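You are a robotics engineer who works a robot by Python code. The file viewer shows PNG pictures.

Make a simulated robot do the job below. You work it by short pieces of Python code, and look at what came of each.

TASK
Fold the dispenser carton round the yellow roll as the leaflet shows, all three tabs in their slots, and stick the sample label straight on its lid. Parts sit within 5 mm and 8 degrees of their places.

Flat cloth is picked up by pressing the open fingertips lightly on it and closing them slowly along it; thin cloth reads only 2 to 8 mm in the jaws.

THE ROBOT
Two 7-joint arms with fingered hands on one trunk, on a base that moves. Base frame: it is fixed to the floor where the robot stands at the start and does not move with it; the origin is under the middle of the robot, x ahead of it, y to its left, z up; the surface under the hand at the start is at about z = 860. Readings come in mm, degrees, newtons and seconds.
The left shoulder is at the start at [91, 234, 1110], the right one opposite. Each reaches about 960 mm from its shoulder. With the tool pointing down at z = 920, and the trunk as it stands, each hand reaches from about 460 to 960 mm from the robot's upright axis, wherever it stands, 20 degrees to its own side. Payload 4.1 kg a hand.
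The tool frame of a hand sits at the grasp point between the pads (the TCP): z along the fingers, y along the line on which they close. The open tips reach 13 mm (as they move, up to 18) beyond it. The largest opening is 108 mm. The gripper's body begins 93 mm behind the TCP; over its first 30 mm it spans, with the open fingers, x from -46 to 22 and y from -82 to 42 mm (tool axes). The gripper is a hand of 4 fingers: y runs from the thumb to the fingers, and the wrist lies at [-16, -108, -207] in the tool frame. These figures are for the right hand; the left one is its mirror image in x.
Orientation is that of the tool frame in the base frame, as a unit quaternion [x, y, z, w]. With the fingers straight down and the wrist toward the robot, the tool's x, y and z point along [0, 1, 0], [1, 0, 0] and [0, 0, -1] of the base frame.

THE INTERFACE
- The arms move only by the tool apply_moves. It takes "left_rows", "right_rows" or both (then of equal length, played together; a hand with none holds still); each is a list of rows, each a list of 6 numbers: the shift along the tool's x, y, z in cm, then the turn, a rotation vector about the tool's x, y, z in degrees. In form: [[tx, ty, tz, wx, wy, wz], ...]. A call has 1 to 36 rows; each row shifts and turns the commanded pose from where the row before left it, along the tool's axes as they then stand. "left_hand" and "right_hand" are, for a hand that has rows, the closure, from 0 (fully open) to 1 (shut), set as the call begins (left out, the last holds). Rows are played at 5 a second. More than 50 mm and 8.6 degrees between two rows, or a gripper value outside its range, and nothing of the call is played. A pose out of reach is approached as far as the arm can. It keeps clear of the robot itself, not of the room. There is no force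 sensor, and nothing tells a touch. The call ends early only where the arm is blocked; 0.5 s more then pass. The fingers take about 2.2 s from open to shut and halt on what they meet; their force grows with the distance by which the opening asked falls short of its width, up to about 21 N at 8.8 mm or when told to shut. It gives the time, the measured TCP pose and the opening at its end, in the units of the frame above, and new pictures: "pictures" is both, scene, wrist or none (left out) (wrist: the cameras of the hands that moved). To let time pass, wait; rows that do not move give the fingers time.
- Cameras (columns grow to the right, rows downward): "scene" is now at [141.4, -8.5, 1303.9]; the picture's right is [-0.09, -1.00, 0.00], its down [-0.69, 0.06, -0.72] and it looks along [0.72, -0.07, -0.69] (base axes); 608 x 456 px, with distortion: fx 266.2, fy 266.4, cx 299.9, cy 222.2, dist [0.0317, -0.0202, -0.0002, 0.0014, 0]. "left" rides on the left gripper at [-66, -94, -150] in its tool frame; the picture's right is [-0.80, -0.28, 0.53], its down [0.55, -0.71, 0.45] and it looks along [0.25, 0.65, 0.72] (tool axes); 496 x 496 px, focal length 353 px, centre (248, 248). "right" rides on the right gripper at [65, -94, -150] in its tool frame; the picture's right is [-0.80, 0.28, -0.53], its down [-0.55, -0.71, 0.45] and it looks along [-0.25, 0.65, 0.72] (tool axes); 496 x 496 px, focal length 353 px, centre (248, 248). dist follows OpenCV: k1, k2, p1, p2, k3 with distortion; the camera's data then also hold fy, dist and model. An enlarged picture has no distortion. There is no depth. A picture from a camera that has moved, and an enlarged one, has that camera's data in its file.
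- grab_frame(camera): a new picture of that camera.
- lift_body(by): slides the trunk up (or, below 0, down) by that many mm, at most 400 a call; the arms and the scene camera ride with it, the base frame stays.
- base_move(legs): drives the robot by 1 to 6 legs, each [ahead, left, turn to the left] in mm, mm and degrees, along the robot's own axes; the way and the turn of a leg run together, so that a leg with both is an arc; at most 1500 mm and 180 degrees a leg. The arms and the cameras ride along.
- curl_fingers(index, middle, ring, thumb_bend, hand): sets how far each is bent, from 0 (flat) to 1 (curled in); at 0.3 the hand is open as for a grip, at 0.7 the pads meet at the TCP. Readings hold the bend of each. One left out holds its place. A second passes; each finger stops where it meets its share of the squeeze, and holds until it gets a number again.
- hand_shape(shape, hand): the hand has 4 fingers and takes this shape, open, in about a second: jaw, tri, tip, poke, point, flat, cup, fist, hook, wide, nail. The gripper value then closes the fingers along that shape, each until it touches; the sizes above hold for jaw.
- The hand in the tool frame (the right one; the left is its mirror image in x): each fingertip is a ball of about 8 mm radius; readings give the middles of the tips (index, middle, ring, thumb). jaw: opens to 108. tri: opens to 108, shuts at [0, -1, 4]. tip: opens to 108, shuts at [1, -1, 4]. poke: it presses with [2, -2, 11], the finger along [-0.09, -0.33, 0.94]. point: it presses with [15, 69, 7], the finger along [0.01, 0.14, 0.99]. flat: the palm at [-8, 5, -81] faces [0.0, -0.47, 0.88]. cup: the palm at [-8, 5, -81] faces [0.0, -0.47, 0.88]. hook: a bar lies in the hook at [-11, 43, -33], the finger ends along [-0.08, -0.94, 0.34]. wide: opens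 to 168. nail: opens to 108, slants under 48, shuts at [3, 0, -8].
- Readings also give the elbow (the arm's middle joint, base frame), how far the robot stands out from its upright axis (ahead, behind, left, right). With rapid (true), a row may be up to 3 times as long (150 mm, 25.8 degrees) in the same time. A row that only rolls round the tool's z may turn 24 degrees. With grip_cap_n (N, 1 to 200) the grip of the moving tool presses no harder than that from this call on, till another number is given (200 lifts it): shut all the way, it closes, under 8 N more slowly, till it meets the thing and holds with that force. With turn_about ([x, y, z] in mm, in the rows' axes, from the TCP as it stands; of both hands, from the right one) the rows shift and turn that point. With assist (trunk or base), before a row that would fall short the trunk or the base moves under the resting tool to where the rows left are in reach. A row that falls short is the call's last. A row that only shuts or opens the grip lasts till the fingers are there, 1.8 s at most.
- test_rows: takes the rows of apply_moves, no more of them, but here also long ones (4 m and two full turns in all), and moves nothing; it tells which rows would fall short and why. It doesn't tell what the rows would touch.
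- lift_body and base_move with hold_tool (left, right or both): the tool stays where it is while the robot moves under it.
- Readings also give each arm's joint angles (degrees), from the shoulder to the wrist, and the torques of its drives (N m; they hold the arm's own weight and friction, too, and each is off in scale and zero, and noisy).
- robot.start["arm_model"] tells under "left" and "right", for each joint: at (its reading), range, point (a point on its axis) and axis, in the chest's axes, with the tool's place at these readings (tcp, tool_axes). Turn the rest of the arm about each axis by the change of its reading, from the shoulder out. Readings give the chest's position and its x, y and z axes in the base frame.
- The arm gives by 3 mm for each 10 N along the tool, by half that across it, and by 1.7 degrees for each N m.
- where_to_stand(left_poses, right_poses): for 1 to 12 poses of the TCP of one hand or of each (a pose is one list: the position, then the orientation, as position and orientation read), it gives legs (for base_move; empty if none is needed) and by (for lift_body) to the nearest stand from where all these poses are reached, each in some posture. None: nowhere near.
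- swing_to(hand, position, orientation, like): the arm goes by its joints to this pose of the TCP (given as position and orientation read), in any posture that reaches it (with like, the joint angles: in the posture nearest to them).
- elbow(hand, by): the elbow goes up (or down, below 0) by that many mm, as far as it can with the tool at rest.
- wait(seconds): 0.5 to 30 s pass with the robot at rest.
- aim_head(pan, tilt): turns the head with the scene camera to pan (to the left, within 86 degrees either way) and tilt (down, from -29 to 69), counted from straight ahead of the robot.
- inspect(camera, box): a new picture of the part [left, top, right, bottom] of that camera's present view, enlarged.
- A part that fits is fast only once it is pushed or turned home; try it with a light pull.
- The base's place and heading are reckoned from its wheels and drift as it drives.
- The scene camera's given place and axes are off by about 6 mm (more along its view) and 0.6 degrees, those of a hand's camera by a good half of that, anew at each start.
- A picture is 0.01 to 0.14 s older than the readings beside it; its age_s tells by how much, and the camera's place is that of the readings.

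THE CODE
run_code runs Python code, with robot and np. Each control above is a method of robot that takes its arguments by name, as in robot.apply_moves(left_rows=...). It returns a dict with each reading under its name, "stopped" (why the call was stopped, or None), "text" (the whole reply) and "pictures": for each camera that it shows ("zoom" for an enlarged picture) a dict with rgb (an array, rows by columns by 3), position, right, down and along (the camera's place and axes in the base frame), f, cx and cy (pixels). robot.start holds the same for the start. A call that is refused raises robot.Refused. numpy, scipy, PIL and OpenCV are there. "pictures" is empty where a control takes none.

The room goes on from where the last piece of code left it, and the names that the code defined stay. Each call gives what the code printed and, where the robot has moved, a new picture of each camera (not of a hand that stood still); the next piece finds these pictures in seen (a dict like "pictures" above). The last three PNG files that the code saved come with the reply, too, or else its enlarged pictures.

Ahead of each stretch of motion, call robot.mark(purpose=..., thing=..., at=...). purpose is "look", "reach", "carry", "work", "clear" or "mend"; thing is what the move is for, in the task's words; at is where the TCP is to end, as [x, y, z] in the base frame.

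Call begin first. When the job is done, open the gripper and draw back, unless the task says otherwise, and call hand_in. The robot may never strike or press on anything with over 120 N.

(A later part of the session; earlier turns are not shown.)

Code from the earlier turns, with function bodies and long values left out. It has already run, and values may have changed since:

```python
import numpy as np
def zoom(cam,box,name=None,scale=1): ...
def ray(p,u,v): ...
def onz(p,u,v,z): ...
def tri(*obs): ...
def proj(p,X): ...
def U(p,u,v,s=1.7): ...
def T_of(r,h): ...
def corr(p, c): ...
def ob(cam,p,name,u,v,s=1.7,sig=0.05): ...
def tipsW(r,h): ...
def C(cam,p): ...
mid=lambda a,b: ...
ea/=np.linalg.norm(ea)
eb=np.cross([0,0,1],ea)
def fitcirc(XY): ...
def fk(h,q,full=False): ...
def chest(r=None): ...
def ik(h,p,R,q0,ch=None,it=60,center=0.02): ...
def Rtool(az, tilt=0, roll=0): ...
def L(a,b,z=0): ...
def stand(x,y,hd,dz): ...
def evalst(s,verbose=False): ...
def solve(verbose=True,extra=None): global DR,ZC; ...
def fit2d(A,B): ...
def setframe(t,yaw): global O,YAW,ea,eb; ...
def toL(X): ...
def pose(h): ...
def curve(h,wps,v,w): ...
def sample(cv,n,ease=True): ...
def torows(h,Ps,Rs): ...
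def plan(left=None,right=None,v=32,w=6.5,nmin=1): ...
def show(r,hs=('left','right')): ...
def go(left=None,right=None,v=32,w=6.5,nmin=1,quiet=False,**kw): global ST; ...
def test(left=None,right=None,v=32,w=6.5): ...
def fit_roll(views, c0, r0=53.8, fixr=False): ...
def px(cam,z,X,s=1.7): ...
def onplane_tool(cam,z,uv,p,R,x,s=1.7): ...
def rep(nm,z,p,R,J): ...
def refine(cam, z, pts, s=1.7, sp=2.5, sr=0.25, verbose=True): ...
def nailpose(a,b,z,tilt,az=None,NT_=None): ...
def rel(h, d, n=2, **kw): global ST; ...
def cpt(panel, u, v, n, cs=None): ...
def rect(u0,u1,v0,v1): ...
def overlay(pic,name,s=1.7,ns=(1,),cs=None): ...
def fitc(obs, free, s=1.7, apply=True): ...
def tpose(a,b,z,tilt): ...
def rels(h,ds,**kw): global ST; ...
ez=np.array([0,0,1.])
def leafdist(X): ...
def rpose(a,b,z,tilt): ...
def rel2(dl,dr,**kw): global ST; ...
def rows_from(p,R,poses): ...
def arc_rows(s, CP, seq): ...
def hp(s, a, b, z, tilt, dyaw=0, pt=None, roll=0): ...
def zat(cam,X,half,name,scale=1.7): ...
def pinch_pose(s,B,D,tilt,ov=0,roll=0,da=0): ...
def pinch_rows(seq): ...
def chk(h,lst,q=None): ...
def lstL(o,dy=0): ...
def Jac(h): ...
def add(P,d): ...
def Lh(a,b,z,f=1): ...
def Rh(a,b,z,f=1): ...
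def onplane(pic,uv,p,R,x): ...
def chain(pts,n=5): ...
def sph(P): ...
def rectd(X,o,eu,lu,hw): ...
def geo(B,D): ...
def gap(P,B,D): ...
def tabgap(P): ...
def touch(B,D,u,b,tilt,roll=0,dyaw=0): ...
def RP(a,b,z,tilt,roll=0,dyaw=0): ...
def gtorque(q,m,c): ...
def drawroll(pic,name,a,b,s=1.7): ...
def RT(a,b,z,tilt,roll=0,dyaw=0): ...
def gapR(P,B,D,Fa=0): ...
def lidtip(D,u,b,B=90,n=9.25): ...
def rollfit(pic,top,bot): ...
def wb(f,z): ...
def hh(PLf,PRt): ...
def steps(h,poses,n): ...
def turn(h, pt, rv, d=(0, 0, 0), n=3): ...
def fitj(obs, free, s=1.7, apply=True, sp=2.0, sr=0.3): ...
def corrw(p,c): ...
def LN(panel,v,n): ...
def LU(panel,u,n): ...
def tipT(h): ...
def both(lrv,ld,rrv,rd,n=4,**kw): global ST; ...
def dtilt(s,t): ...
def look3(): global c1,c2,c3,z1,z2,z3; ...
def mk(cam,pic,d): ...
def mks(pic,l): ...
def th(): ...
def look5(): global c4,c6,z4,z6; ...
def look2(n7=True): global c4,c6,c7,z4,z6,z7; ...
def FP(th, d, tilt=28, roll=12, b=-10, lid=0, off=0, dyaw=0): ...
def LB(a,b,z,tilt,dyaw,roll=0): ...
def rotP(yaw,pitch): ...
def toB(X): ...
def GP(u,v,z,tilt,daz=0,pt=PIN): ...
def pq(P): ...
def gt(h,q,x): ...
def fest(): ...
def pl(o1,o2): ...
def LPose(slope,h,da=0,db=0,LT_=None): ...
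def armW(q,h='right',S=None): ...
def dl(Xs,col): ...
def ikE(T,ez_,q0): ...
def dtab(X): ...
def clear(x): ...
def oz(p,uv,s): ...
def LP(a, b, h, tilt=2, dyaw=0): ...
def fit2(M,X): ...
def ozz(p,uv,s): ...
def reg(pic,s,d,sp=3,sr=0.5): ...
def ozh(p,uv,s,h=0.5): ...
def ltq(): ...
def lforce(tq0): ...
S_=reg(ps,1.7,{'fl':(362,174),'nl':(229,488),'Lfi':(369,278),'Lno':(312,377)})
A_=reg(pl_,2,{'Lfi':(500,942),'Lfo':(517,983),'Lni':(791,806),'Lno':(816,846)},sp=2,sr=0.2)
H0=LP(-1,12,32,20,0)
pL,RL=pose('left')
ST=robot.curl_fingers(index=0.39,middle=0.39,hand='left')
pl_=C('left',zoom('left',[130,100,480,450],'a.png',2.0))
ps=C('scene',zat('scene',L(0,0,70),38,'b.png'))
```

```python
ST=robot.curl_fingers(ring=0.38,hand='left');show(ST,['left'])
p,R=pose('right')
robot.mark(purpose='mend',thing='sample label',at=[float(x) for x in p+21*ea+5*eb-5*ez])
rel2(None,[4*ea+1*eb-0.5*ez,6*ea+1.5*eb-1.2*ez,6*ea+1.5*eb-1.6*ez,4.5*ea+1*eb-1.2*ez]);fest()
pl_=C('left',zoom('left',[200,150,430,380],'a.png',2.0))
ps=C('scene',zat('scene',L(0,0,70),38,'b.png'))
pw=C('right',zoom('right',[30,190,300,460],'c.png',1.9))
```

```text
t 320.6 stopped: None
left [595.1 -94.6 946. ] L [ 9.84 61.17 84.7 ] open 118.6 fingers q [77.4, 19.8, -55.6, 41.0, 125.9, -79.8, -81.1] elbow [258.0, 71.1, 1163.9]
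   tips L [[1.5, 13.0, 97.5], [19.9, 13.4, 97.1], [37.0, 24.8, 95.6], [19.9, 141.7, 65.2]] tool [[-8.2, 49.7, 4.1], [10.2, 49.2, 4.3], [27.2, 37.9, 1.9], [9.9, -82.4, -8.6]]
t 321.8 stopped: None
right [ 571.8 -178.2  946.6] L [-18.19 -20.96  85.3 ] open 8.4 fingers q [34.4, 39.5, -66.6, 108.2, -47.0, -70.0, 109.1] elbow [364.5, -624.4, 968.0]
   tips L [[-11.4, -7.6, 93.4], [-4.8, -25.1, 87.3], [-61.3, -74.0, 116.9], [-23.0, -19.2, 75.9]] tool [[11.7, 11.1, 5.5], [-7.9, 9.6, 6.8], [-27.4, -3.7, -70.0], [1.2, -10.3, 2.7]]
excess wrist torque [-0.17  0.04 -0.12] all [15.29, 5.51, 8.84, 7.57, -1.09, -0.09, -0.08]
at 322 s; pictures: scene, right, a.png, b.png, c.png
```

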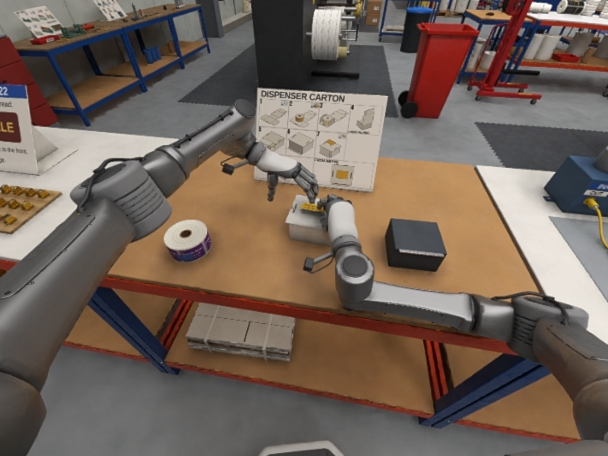

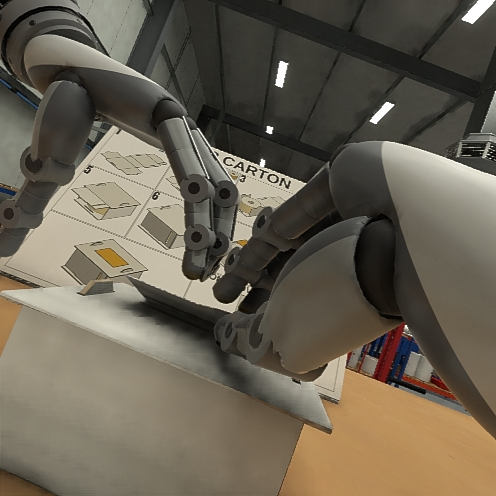

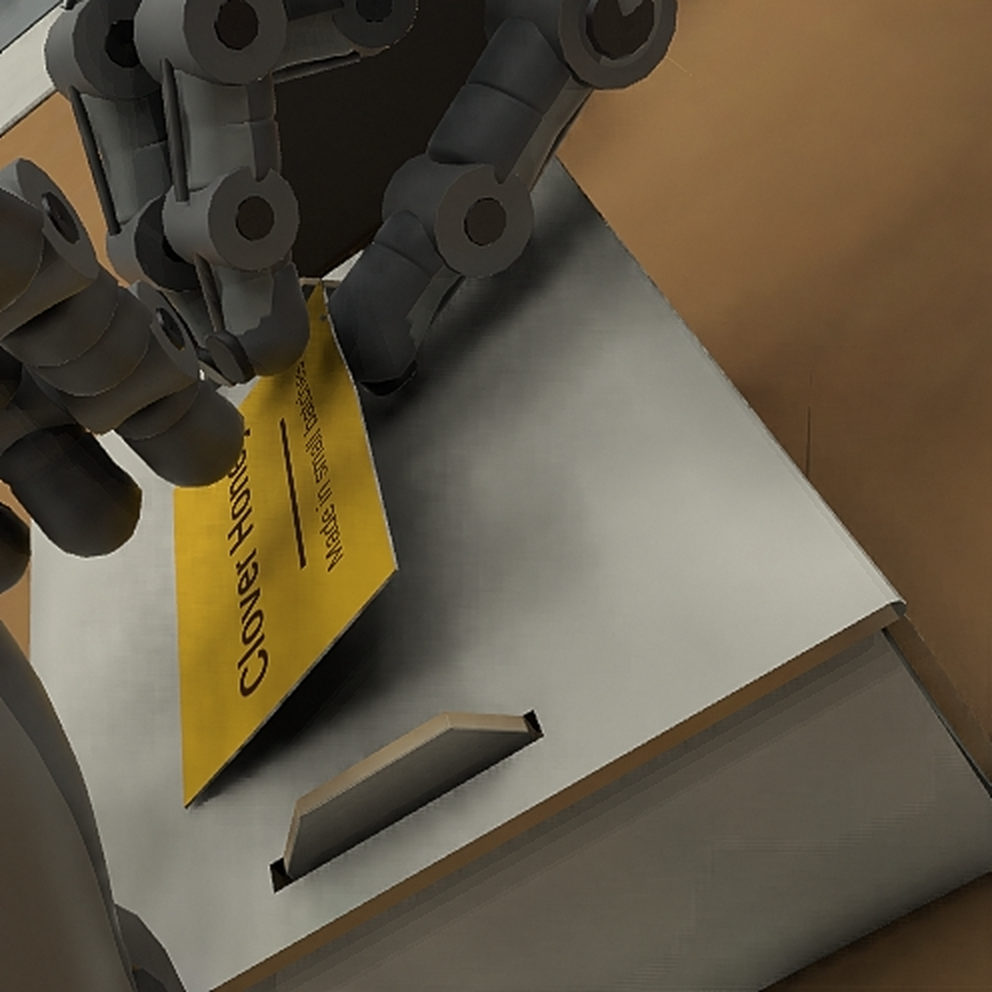

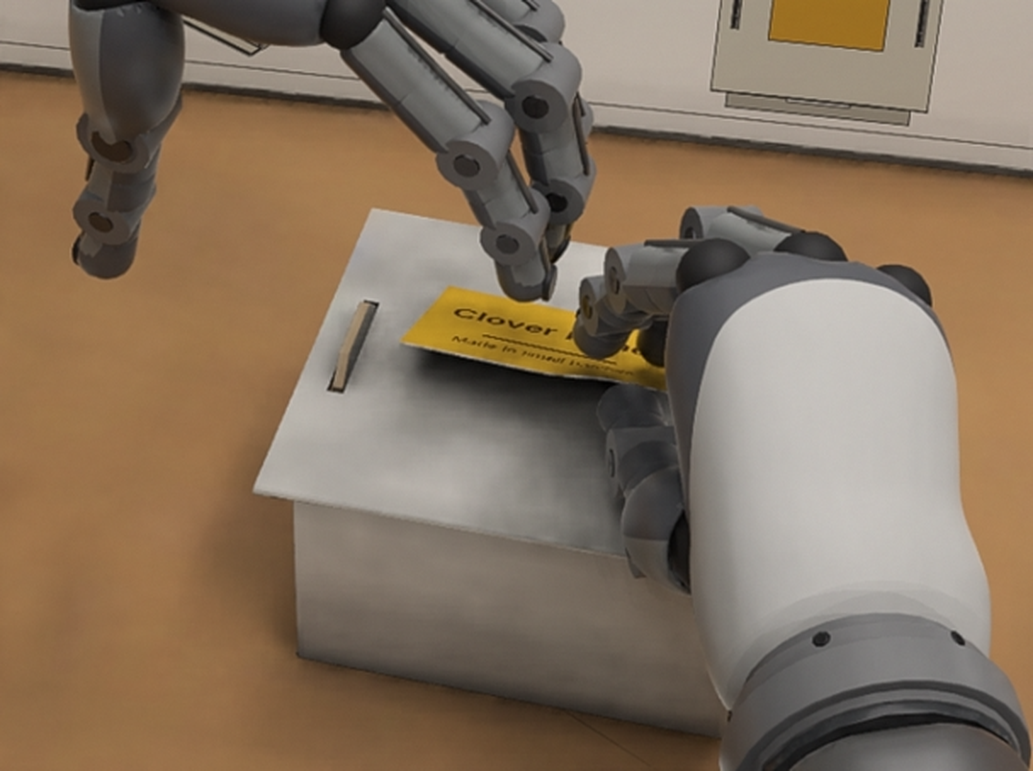

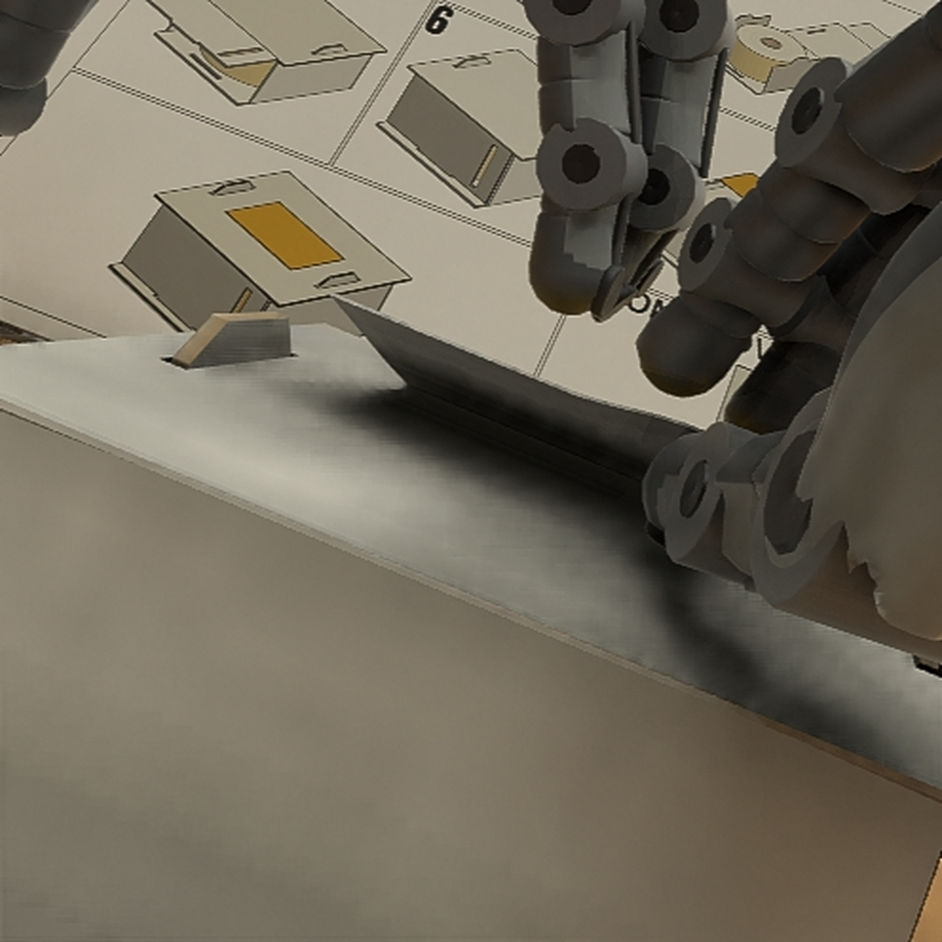

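```python
A_=reg(pl_,2,{'Lfi':(271,865),'Lfo':(275,893),'Lni':(533,710),'Lno':(543,735),'nl':(905,603)},sp=2,sr=0.3)
S_=reg(ps,1.7,{'fl':(373,209),'nl':(253,491),'Lfi':(379,302),'Lno':(327,390)})
for nm,u in [('fl',(185,808)),('far',(174,490)),('far',(178,630))]: print(nm,ozh(A_,u,2))
print('scene',ozh(S_,(448,287),1.7),ozh(S_,(575,311),1.7))
ti=toL(tipsW(ST,'left'))[0];d=(-0.5-ti[0])*ea+(11-ti[1])*eb;p,R=pose('left')
robot.mark(purpose='work',thing='sample label',at=[float(x) for x in p+d-24*ez])
tq2=ltq()
rel2([d*0.5-7*ez,d*0.5-7*ez,-4.5*ez,-3.5*ez],None);tq0=ltq();lforce(tq2);fest()
pl_=C('left',zoom('left',[190,150,420,380],'a.png',2.0))
ps=C('scene',zat('scene',L(0,0,70),38,'b.png'))
pw=C('right',zoom('right',[30,190,300,460],'c.png',1.9))
```

```text
reg [ 0.86 -2.1  -1.48  0.15  0.18  0.55] rms px 2.54
reg [ 2.03 -0.2  -0.52  0.08  0.09 -0.03] rms px 1.45
fl [31.9 41.9]
far [ 27.6 -33.1]
far [29.9  4.6]
scene [31.9 41.5] [30.6  4. ]
t 323.0 stopped: None
left [594.7 -96.8 924.5] L [ 9.31 59.   63.2 ] open 118.8 fingers q [75.9, 18.5, -55.2, 39.8, 124.7, -79.3, -82.7] elbow [259.9, 64.9, 1152.6]
   tips L [[1.1, 10.8, 76.0], [19.5, 11.2, 75.6], [36.6, 10.7, 79.6], [19.2, 139.5, 43.7]] tool [[-8.2, 49.7, 4.1], [10.2, 49.2, 4.3], [27.3, 51.0, 0.7], [9.9, -82.4, -8.6]]
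dtau [ 0.74 -1.36  0.41 -0.38 -0.09 -0.19 -0.12] lever [0.61 0.11 0.32 0.13 0.13 0.01 0.01] press N ~ -0.7
excess wrist torque [-0.1   0.03 -0.11] all [15.68, 5.44, 9.15, 7.0, -1.02, -0.1, -0.07]
at 323 s; pictures: scene, left, a.png, b.png, c.png
```

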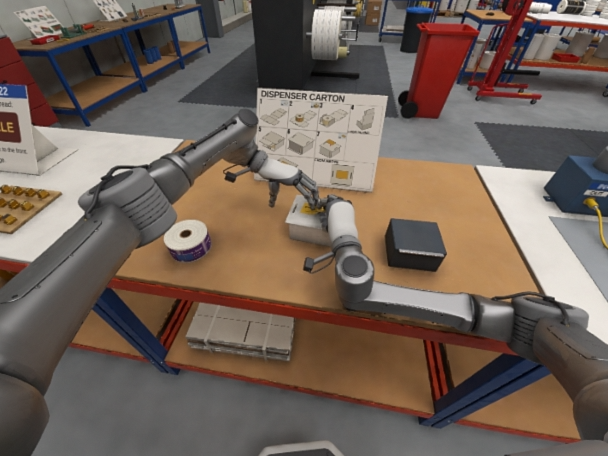

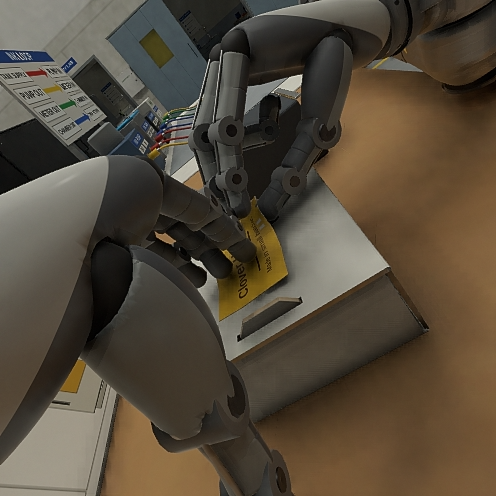

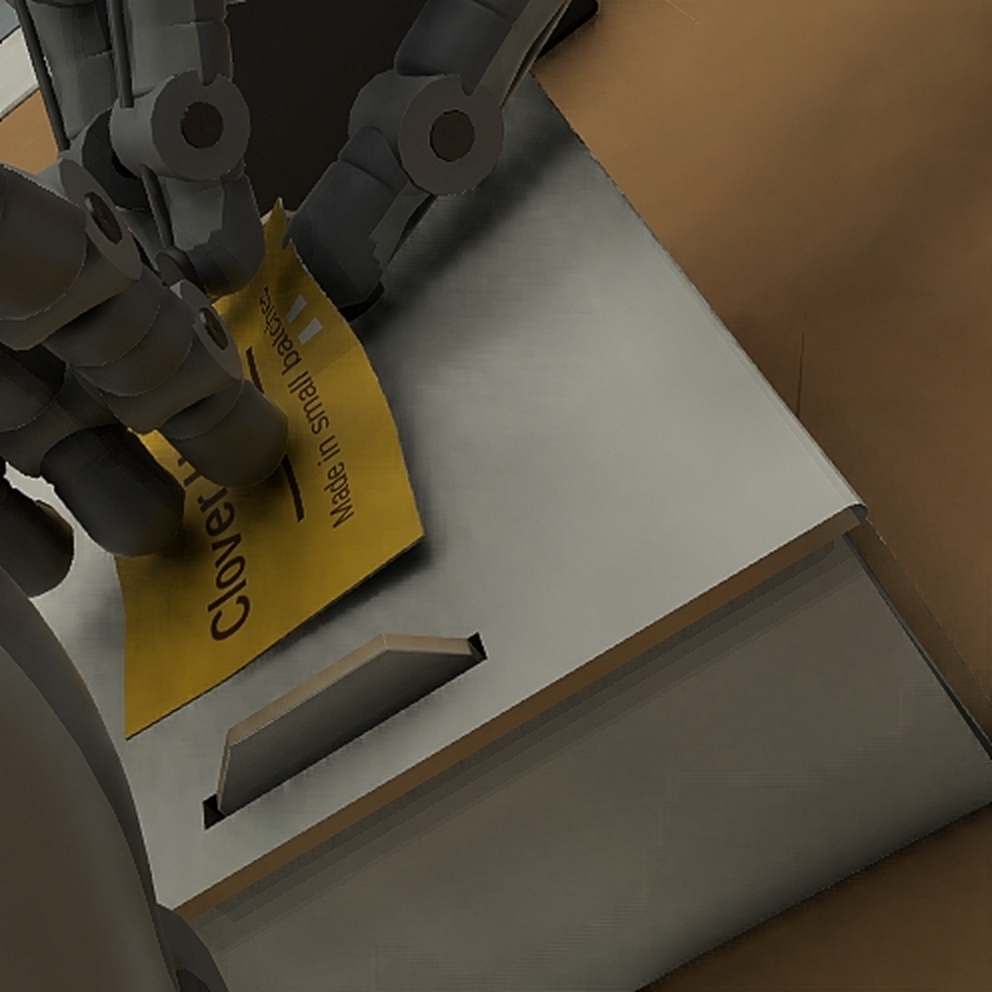

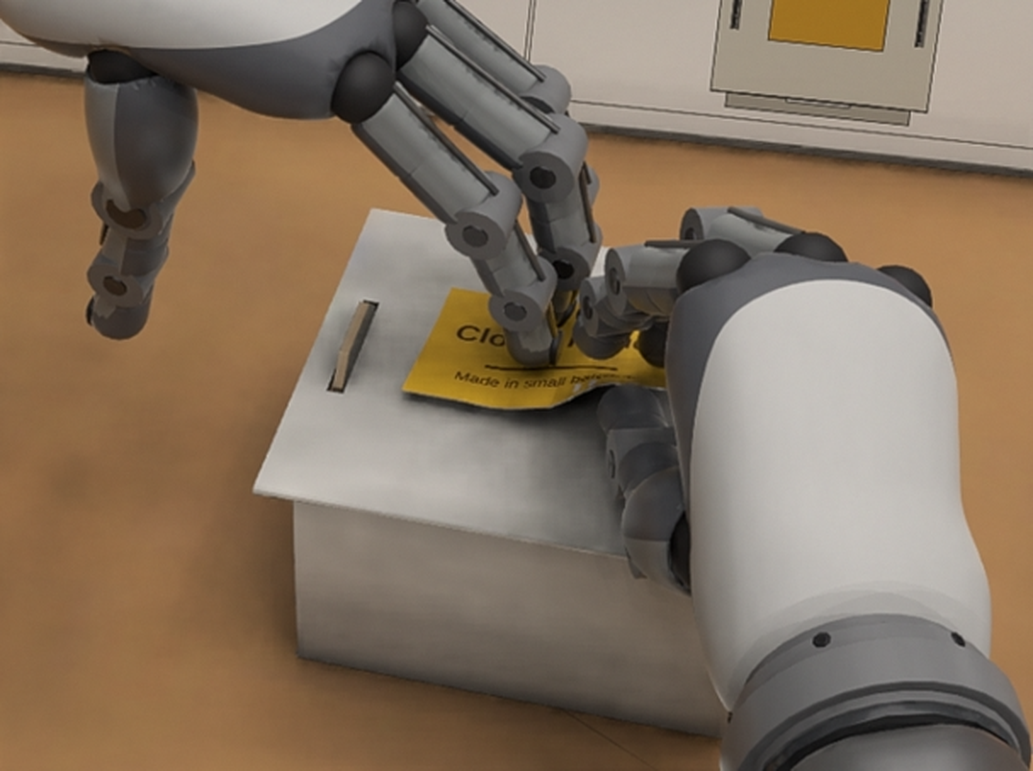

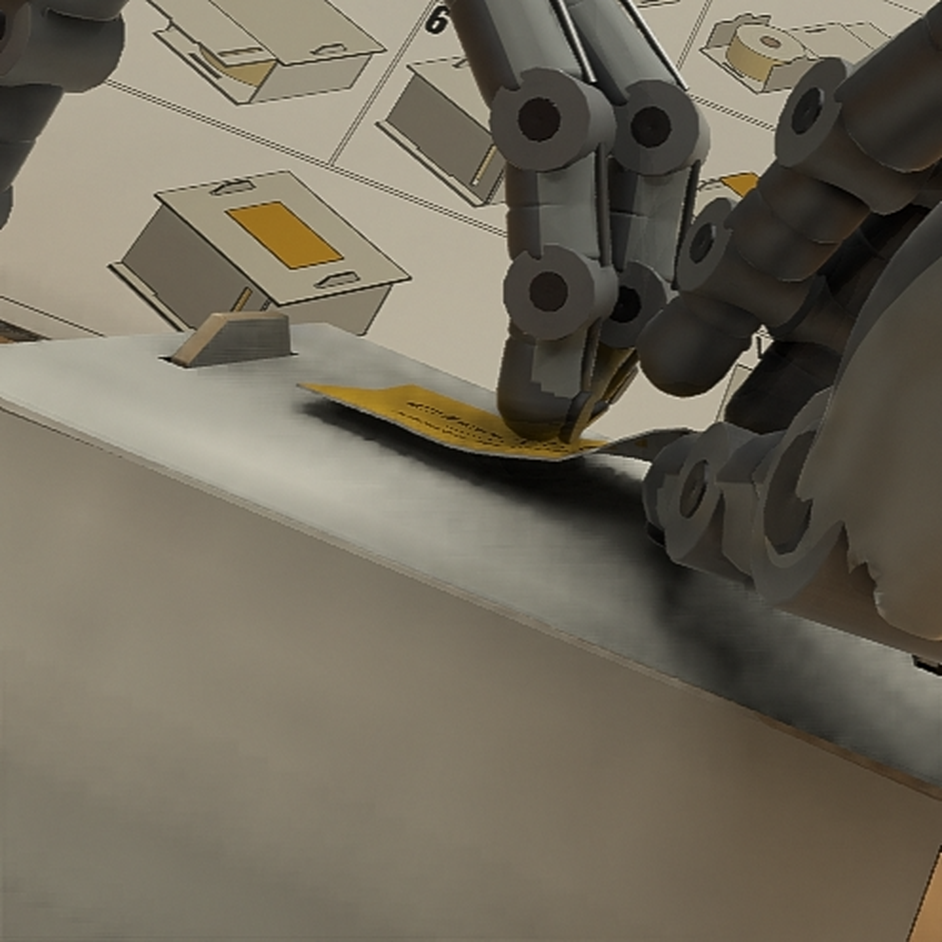

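```python
A_=reg(pl_,2,{'Lfi':(202,801),'Lfo':(205,830),'Lni':(477,632),'Lno':(487,657),'nl':(864,506)},sp=2,sr=0.3)
S_=reg(ps,1.7,{'fl':(371,209),'nl':(252,492),'Lfi':(379,302),'Lno':(327,391)})
B_=reg(pw,1.9,{'Lno':(159,358),'Lni':(184,367),'Lfi':(298,354),'fl':(327,323)})
for nm,a,b,c in [('fl',(126,741),(453,288),(411,385)),('nl',(424,537),(402,391),(296,385))]:
    X,e=tri(U(A_,*a,2),U(S_,*b),U(B_,*c,1.9));print(nm,np.round(toL(X),1),np.round(e,2))
print('far',ozh(A_,(125,620),2),ozh(A_,(116,562),2),'left edge',ozh(A_,(215,690),2),ozh(A_,(300,622),2,1.5))
print('scene near edge',[ozh(S_,u,1.7,3) for u in [(402,391),(460,403),(510,408)]])
```

```text
reg [-0.08 -2.23  0.18  0.12  0.26  0.51] rms px 2.36
reg [ 2.69  0.22 -0.64  0.16  0.13 -0.14] rms px 1.59
reg [ 0.54 -0.53 -0.71  0.    0.01 -0.09] rms px 0.36
fl [32.  40.2 63.8] [0.45 0.5  0.29]
nl [-17.6  42.4  67.3] [0.04 0.17 0.14]
far [30.8 16.6] [32.3  1.3] left edge [16.5 42.3] [ 2.2 41. ]
scene near edge [array([-16.9,  42.4]), array([-17.8,  25.9]), array([-16.4,  12.2])]
at 323 s; pictures: none, as the robot has not moved
```

```python
p,R=pose('left')
robot.mark(purpose='work',thing='sample label',at=[float(x) for x in p-5.2*ea-2.8*eb])
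dl_=-5.2*ea-2.8*eb;dr_=-3.9*ea-3.3*eb+0.3*ez
rel2([dl_/2,dl_/2],[dr_/2,dr_/2]);lforce(tq0);fest()
pl_=C('left',zoom('left',[190,150,420,380],'a.png',2.0))
ps=C('scene',zat('scene',L(0,0,70),38,'b.png'))
pw=C('right',zoom('right',[30,190,300,460],'c.png',1.9))
```

```text
t 324.1 stopped: None
left [ 587.  -100.8  924.3] L [ 1.4  55.44 63.  ] open 118.8 fingers q [74.7, 20.4, -56.0, 45.2, 124.9, -77.1, -80.3] elbow [251.1, 79.7, 1148.2]
   tips L [[-6.8, 7.2, 75.8], [11.6, 7.6, 75.4], [28.7, 7.2, 79.4], [11.3, 136.0, 43.5]] tool [[-8.2, 49.7, 4.1], [10.2, 49.2, 4.3], [27.3, 51.0, 0.7], [9.9, -82.4, -8.6]]
right [ 567.1 -181.1  947.2] L [-23.04 -23.59  85.9 ] open 8.4 fingers q [33.8, 39.8, -66.6, 109.2, -47.3, -70.4, 108.8] elbow [362.1, -631.9, 970.0]
   tips L [[-16.2, -10.3, 94.0], [-9.6, -27.8, 87.9], [-66.3, -76.6, 117.3], [-27.8, -21.8, 76.5]] tool [[11.7, 11.1, 5.5], [-7.9, 9.6, 6.8], [-27.4, -3.7, -70.0], [1.2, -10.3, 2.7]]
dtau [-2.4   0.38  0.5   0.68 -0.01  0.15 -0.01] lever [0.6  0.1  0.34 0.13 0.13 0.02 0.01] press N ~ 2.2
excess wrist torque [-0.19  0.06 -0.11] all [15.0, 6.2, 9.13, 7.41, -1.12, -0.06, -0.07]
at 324 s; pictures: scene, right, left, a.png, b.png, c.png
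```

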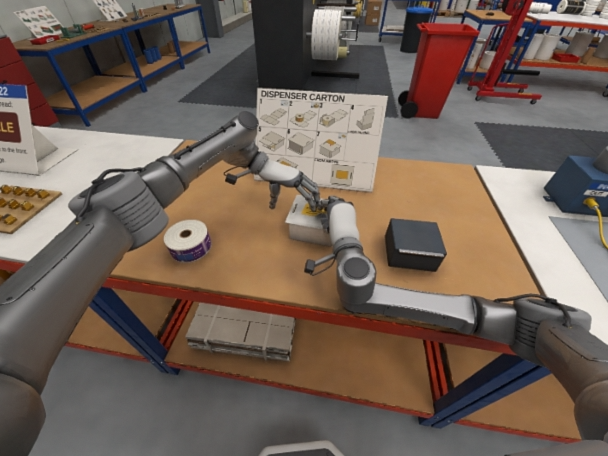

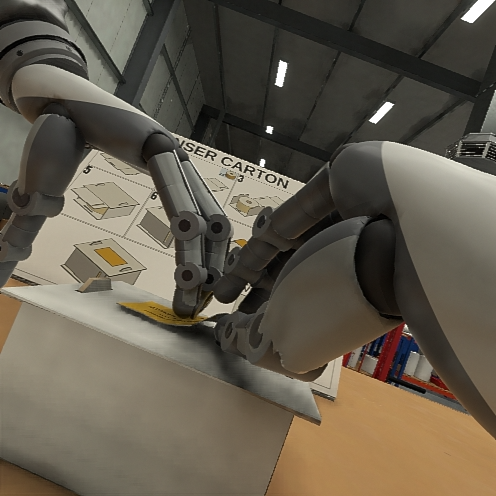

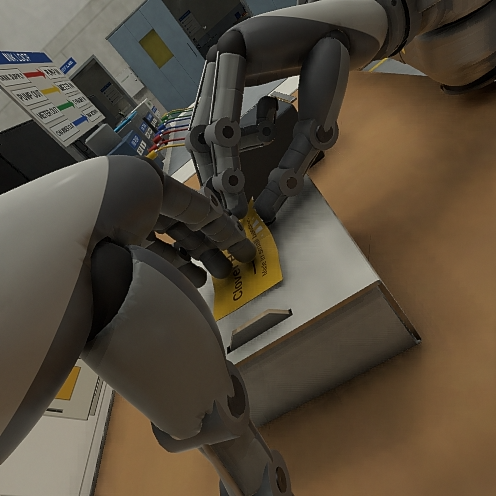

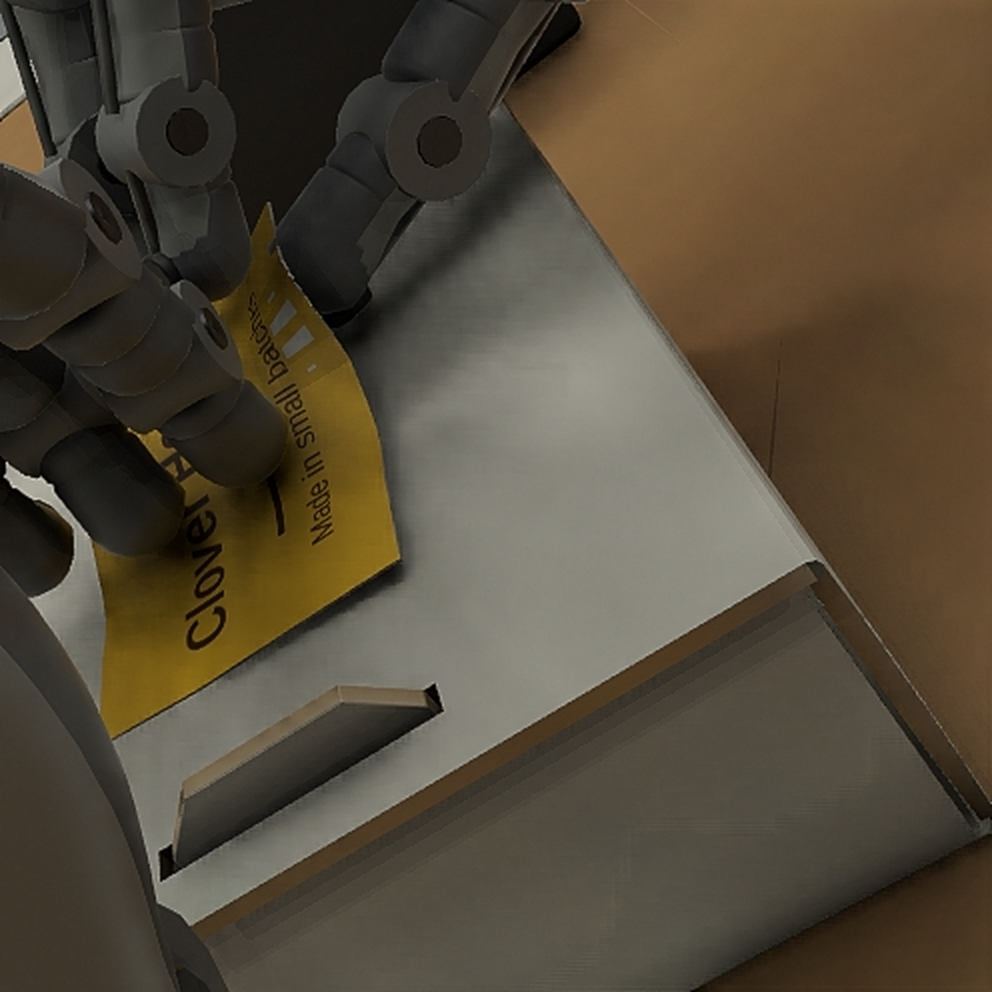

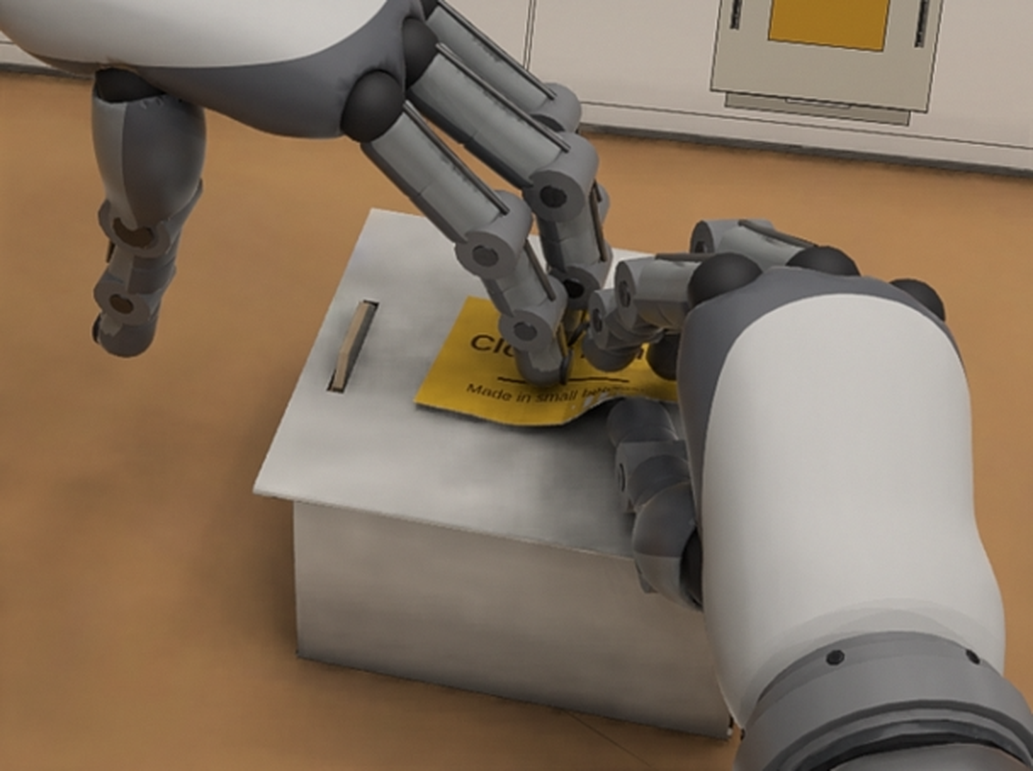

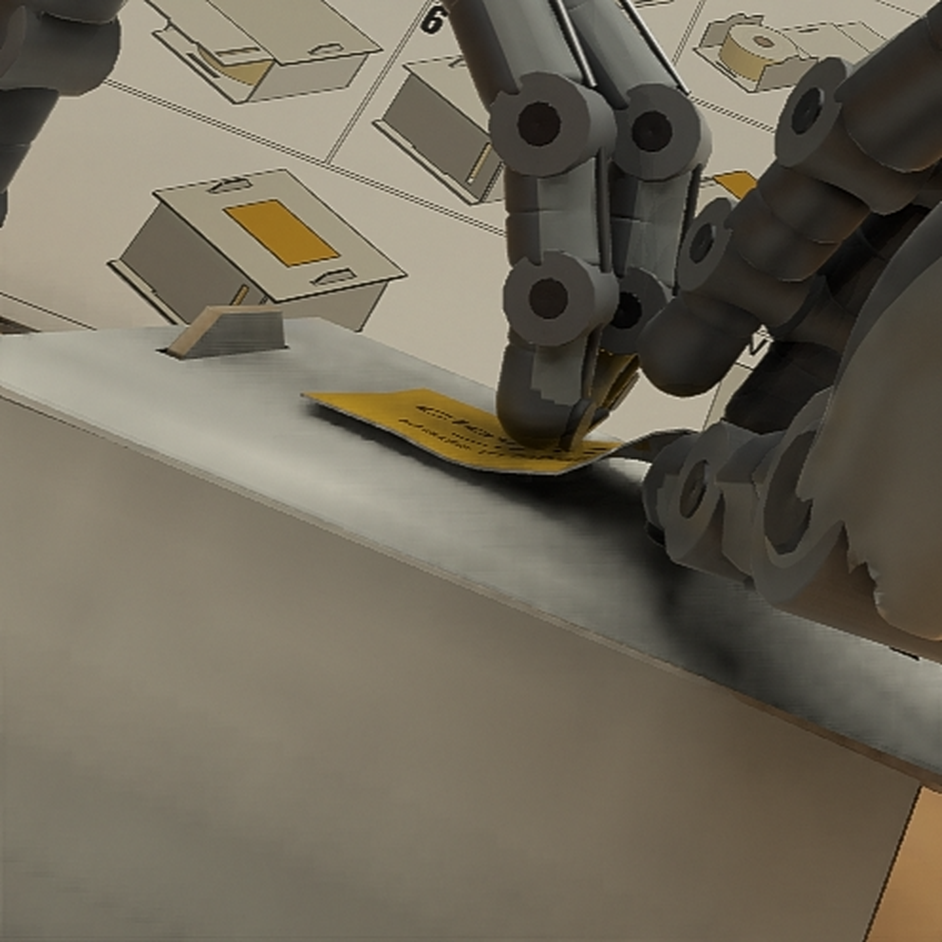

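```python
A_=reg(pl_,2,{'Lfi':(160,851),'Lfo':(162,882),'Lni':(434,682),'Lno':(443,709),'nl':(820,563)},sp=2,sr=0.3)
S_=reg(ps,1.7,{'fl':(371,209),'nl':(252,492),'Lfi':(379,302),'Lno':(327,391)})
B_=reg(pw,1.9,{'Lno':(153,349),'Lni':(178,358),'Lfi':(289,347),'fl':(318,317)})
X,e=tri(U(A_,400,559,2),U(S_,415,402),U(B_,302,393,1.9));print('nl',np.round(toL(X),1),np.round(e,2))
X,e=tri(U(S_,467,297),U(B_,424,389,1.9));print('fl',np.round(toL(X),1),np.round(e,2),ozh(S_,(467,297),1.7))
print('far',ozh(A_,(102,690),2),ozh(A_,(105,620),2),ozh(A_,(94,548),2,2),'left edge',ozh(A_,(113,740),2),ozh(A_,(200,690),2),ozh(A_,(290,630),2,1))
print(np.round(toL(tipsW(ST,'left')),1))
```

```text
reg [-0.09 -1.91  0.18  0.18  0.2   0.55] rms px 2.83
reg [ 2.68  0.21 -0.65  0.16  0.14 -0.15] rms px 1.59
reg [-1.09 -0.2  -1.75 -0.04 -0.02 -0.32] rms px 0.44
nl [-19.9  38.2  66.2] [0.17 0.24 0.13]
fl [29.3 34.7 64.1] [0.31 0.31] [29. 35.]
far [28.5 24.8] [27.9  9.9] [28.8 -7.3] left edge [26.6 36. ] [12.2 36.9] [-2.6 36.9]
[[ -6.8   7.2  75.8]
 [ 11.6   7.6  75.4]
 [ 28.7   7.2  79.4]
 [ 11.3 136.   43.5]]
at 324 s; pictures: none, as the robot has not moved
```

```python
p,R=pose('right');Pt=R.T@(tipsW(ST,'right')[3]+5*ea+6*ez-p)
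rows,Tend=turn('right',Pt,5.0*ez,-0.8*ea,2)
pL,RL=pose('left');lr=[[*map(float,RL.T@(0.7*ea+1.2*eb)/10),0,0,0]]*2
robot.mark(purpose='work',thing='sample label',at=[float(x) for x in Tend[0]])
ST=robot.apply_moves(right_rows=rows,left_rows=lr);show(ST);lforce(tq0);print(clear(np.array(ST['right_joint angles'],float)))
pl_=C('left',zoom('left',[190,150,420,380],'a.png',2.0))
ps=C('scene',zat('scene',L(0,0,70),38,'b.png'))
pw=C('right',zoom('right',[30,190,300,460],'c.png',1.9))
```

```text
t 325.0 stopped: None
left [588.7 -98.4 924.1] L [ 3.23 57.74 62.8 ] open 118.8 fingers q [74.9, 19.9, -55.7, 43.6, 124.7, -77.9, -81.2] elbow [255.3, 74.5, 1148.8]
   tips L [[-5.0, 9.5, 75.6], [13.4, 9.9, 75.2], [30.5, 9.5, 79.2], [13.1, 138.3, 43.3]] tool [[-8.2, 49.7, 4.1], [10.2, 49.2, 4.3], [27.3, 51.0, 0.7], [9.9, -82.4, -8.6]]
right [ 567.  -181.5  947. ] L [-23.17 -23.99  85.7 ] open 8.4 fingers q [34.2, 43.3, -67.3, 109.6, -47.5, -64.3, 112.0] elbow [367.6, -649.2, 984.2]
   tips L [[-17.5, -10.1, 93.8], [-9.5, -27.0, 87.7], [-61.5, -80.6, 117.2], [-28.1, -22.6, 76.3]] tool [[11.7, 11.1, 5.5], [-7.9, 9.6, 6.8], [-27.4, -3.7, -70.0], [1.2, -10.3, 2.7]]
dtau [-1.52  0.26 -0.76  0.59 -0.05  0.06  0.02] lever [0.61 0.1  0.34 0.13 0.13 0.02 0.01] press N ~ 2.1
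(np.float64(18.3), np.float64(25.3), 979)
at 325 s; pictures: scene, right, a.png, b.png, c.png
```

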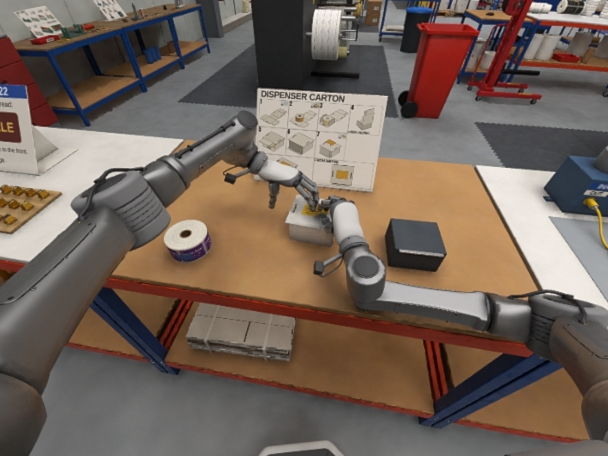

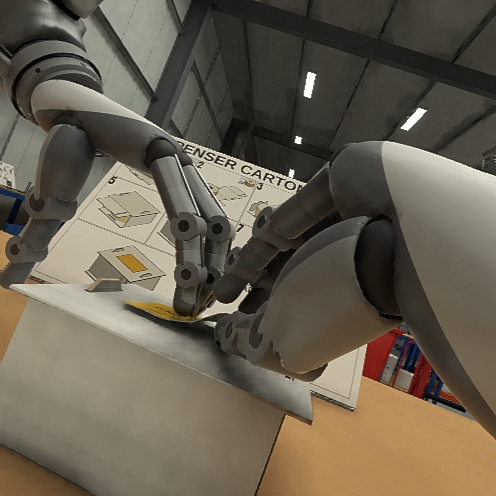

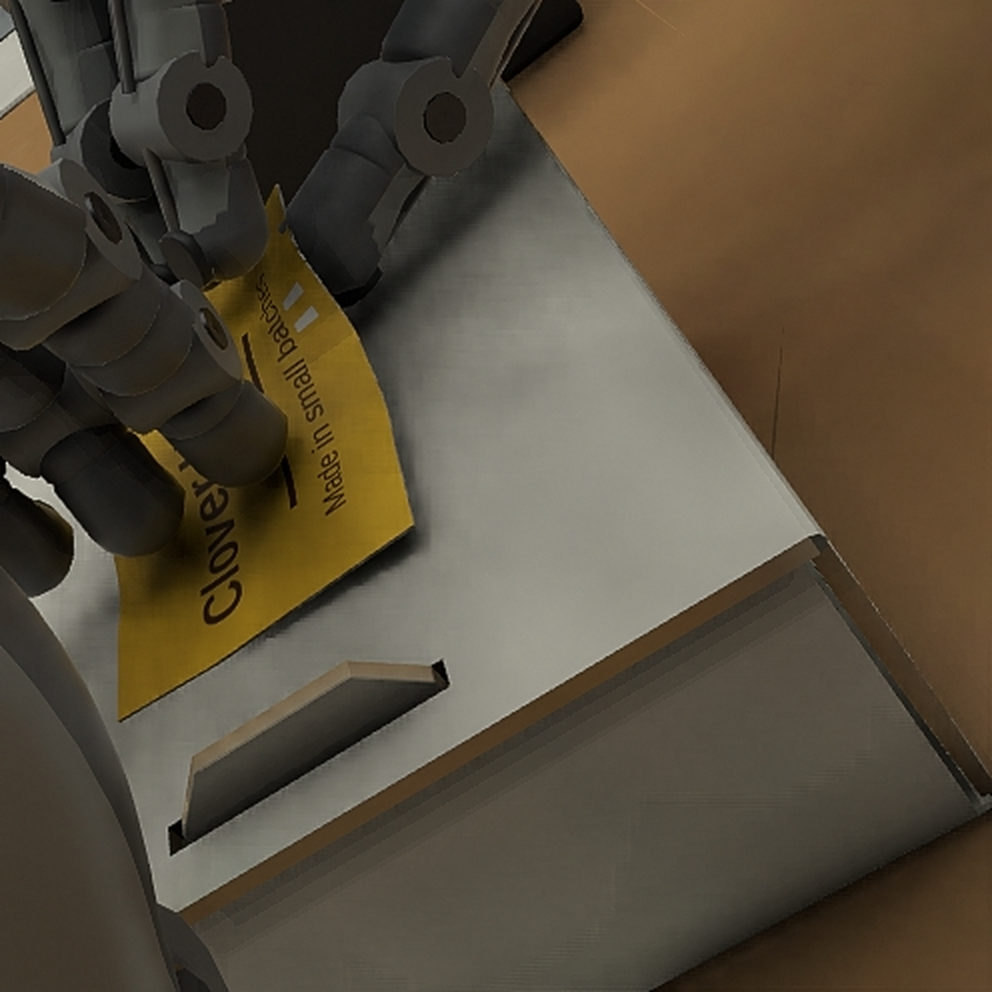

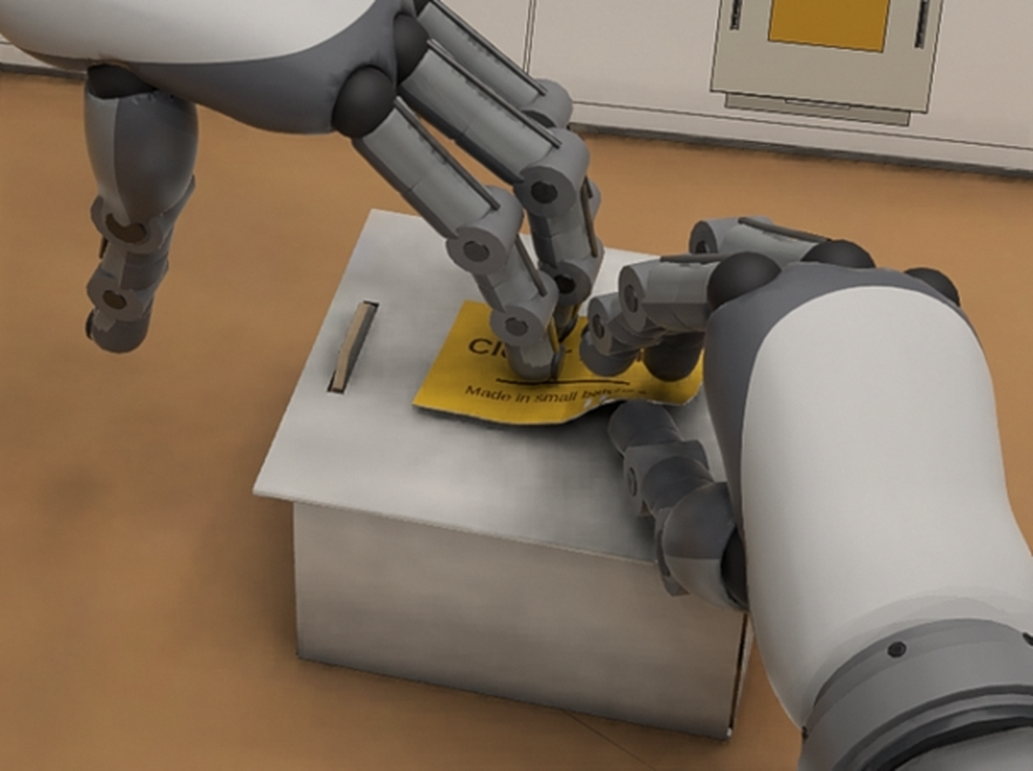

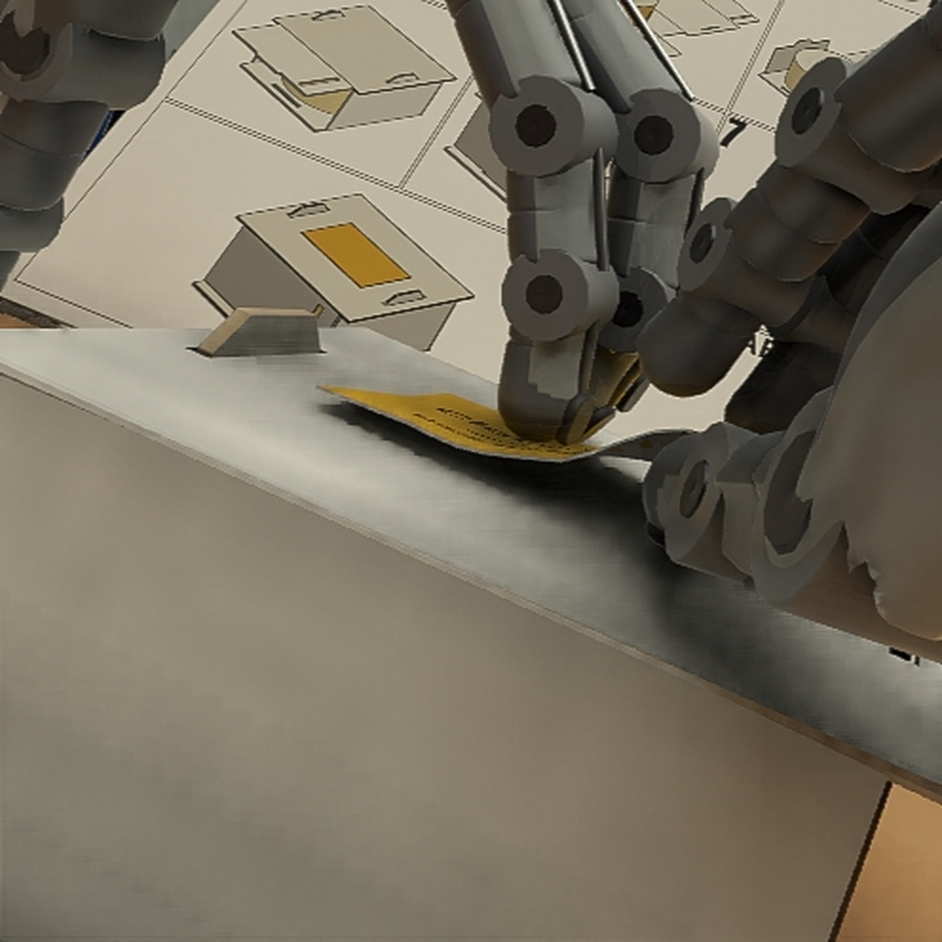

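```python
A_=reg(pl_,2,{'Lfi':(168,826),'Lfo':(170,856),'Lni':(441,658),'Lno':(450,684),'nl':(823,536)},sp=2,sr=0.3)
S_=reg(ps,1.7,{'fl':(371,210),'nl':(252,492),'Lfi':(379,303),'Lno':(327,391)})
for nm,a,b in [('fl',(118,722),(464,301)),('nl',(414,524),(413,403))]:
    X,e=tri(U(A_,*a,2),U(S_,*b));print(nm,np.round(toL(X),1),np.round(e,2))
print('far',ozh(A_,(120,610),2),ozh(A_,(113,560),2,2))
```

```text
reg [-0.86 -1.14 -0.45  0.21  0.36  0.57] rms px 2.43
reg [ 1.97  0.02 -0.66  0.12  0.09 -0.12] rms px 1.59
fl [27.7 35.5 63.8] [0.19 0.19]
nl [-21.7  38.2  67.3] [0.32 0.32]
far [26.3 13.2] [26.3  2.6]
at 325 s; pictures: none, as the robot has not moved
```

```python
rel2([-1.2*ez,-0.8*ez-0.4*ea],[0.4*ea,1.2*ea+0.5*eb]);lforce(tq0);fest()
pl_=C('left',zoom('left',[190,150,420,380],'a.png',2.0))
ps=C('scene',zat('scene',L(0,0,70),38,'b.png'))
pw=C('right',zoom('right',[100,260,260,400],'c.png',1.9))
```

```text
t 325.7 stopped: None
left [589.9 -97.4 922.9] L [ 4.49 58.67 61.6 ] open 118.8 fingers q [74.8, 19.9, -55.7, 43.6, 124.6, -77.9, -81.3] elbow [251.8, 75.3, 1147.4]
   tips L [[-3.8, 10.5, 74.4], [14.6, 10.9, 74.0], [31.7, 10.3, 78.1], [14.6, 139.2, 42.1]] tool [[-8.2, 49.7, 4.1], [10.2, 49.2, 4.3], [27.3, 51.0, 0.7], [9.9, -82.4, -8.6]]
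right [ 569.7 -182.3  946.7] L [-20.52 -24.94  85.4 ] open 8.4 fingers q [34.4, 43.2, -67.1, 109.2, -47.4, -64.1, 112.1] elbow [366.5, -646.1, 983.3]
   tips L [[-14.9, -11.0, 93.5], [-6.8, -27.9, 87.4], [-58.9, -81.5, 116.9], [-25.4, -23.6, 76.0]] tool [[11.7, 11.1, 5.5], [-7.9, 9.6, 6.8], [-27.4, -3.7, -70.0], [1.2, -10.3, 2.7]]
dtau [-1.59  0.16 -0.22  0.21 -0.07  0.09  0.07] lever [0.61 0.1  0.34 0.13 0.13 0.02 0.01] press N ~ 1.9
excess wrist torque [ 0.01  0.13 -0.09] all [15.97, 6.18, 9.48, 6.94, -0.83, -0.05, -0.05]
at 326 s; pictures: scene, a.png, b.png, c.png
```

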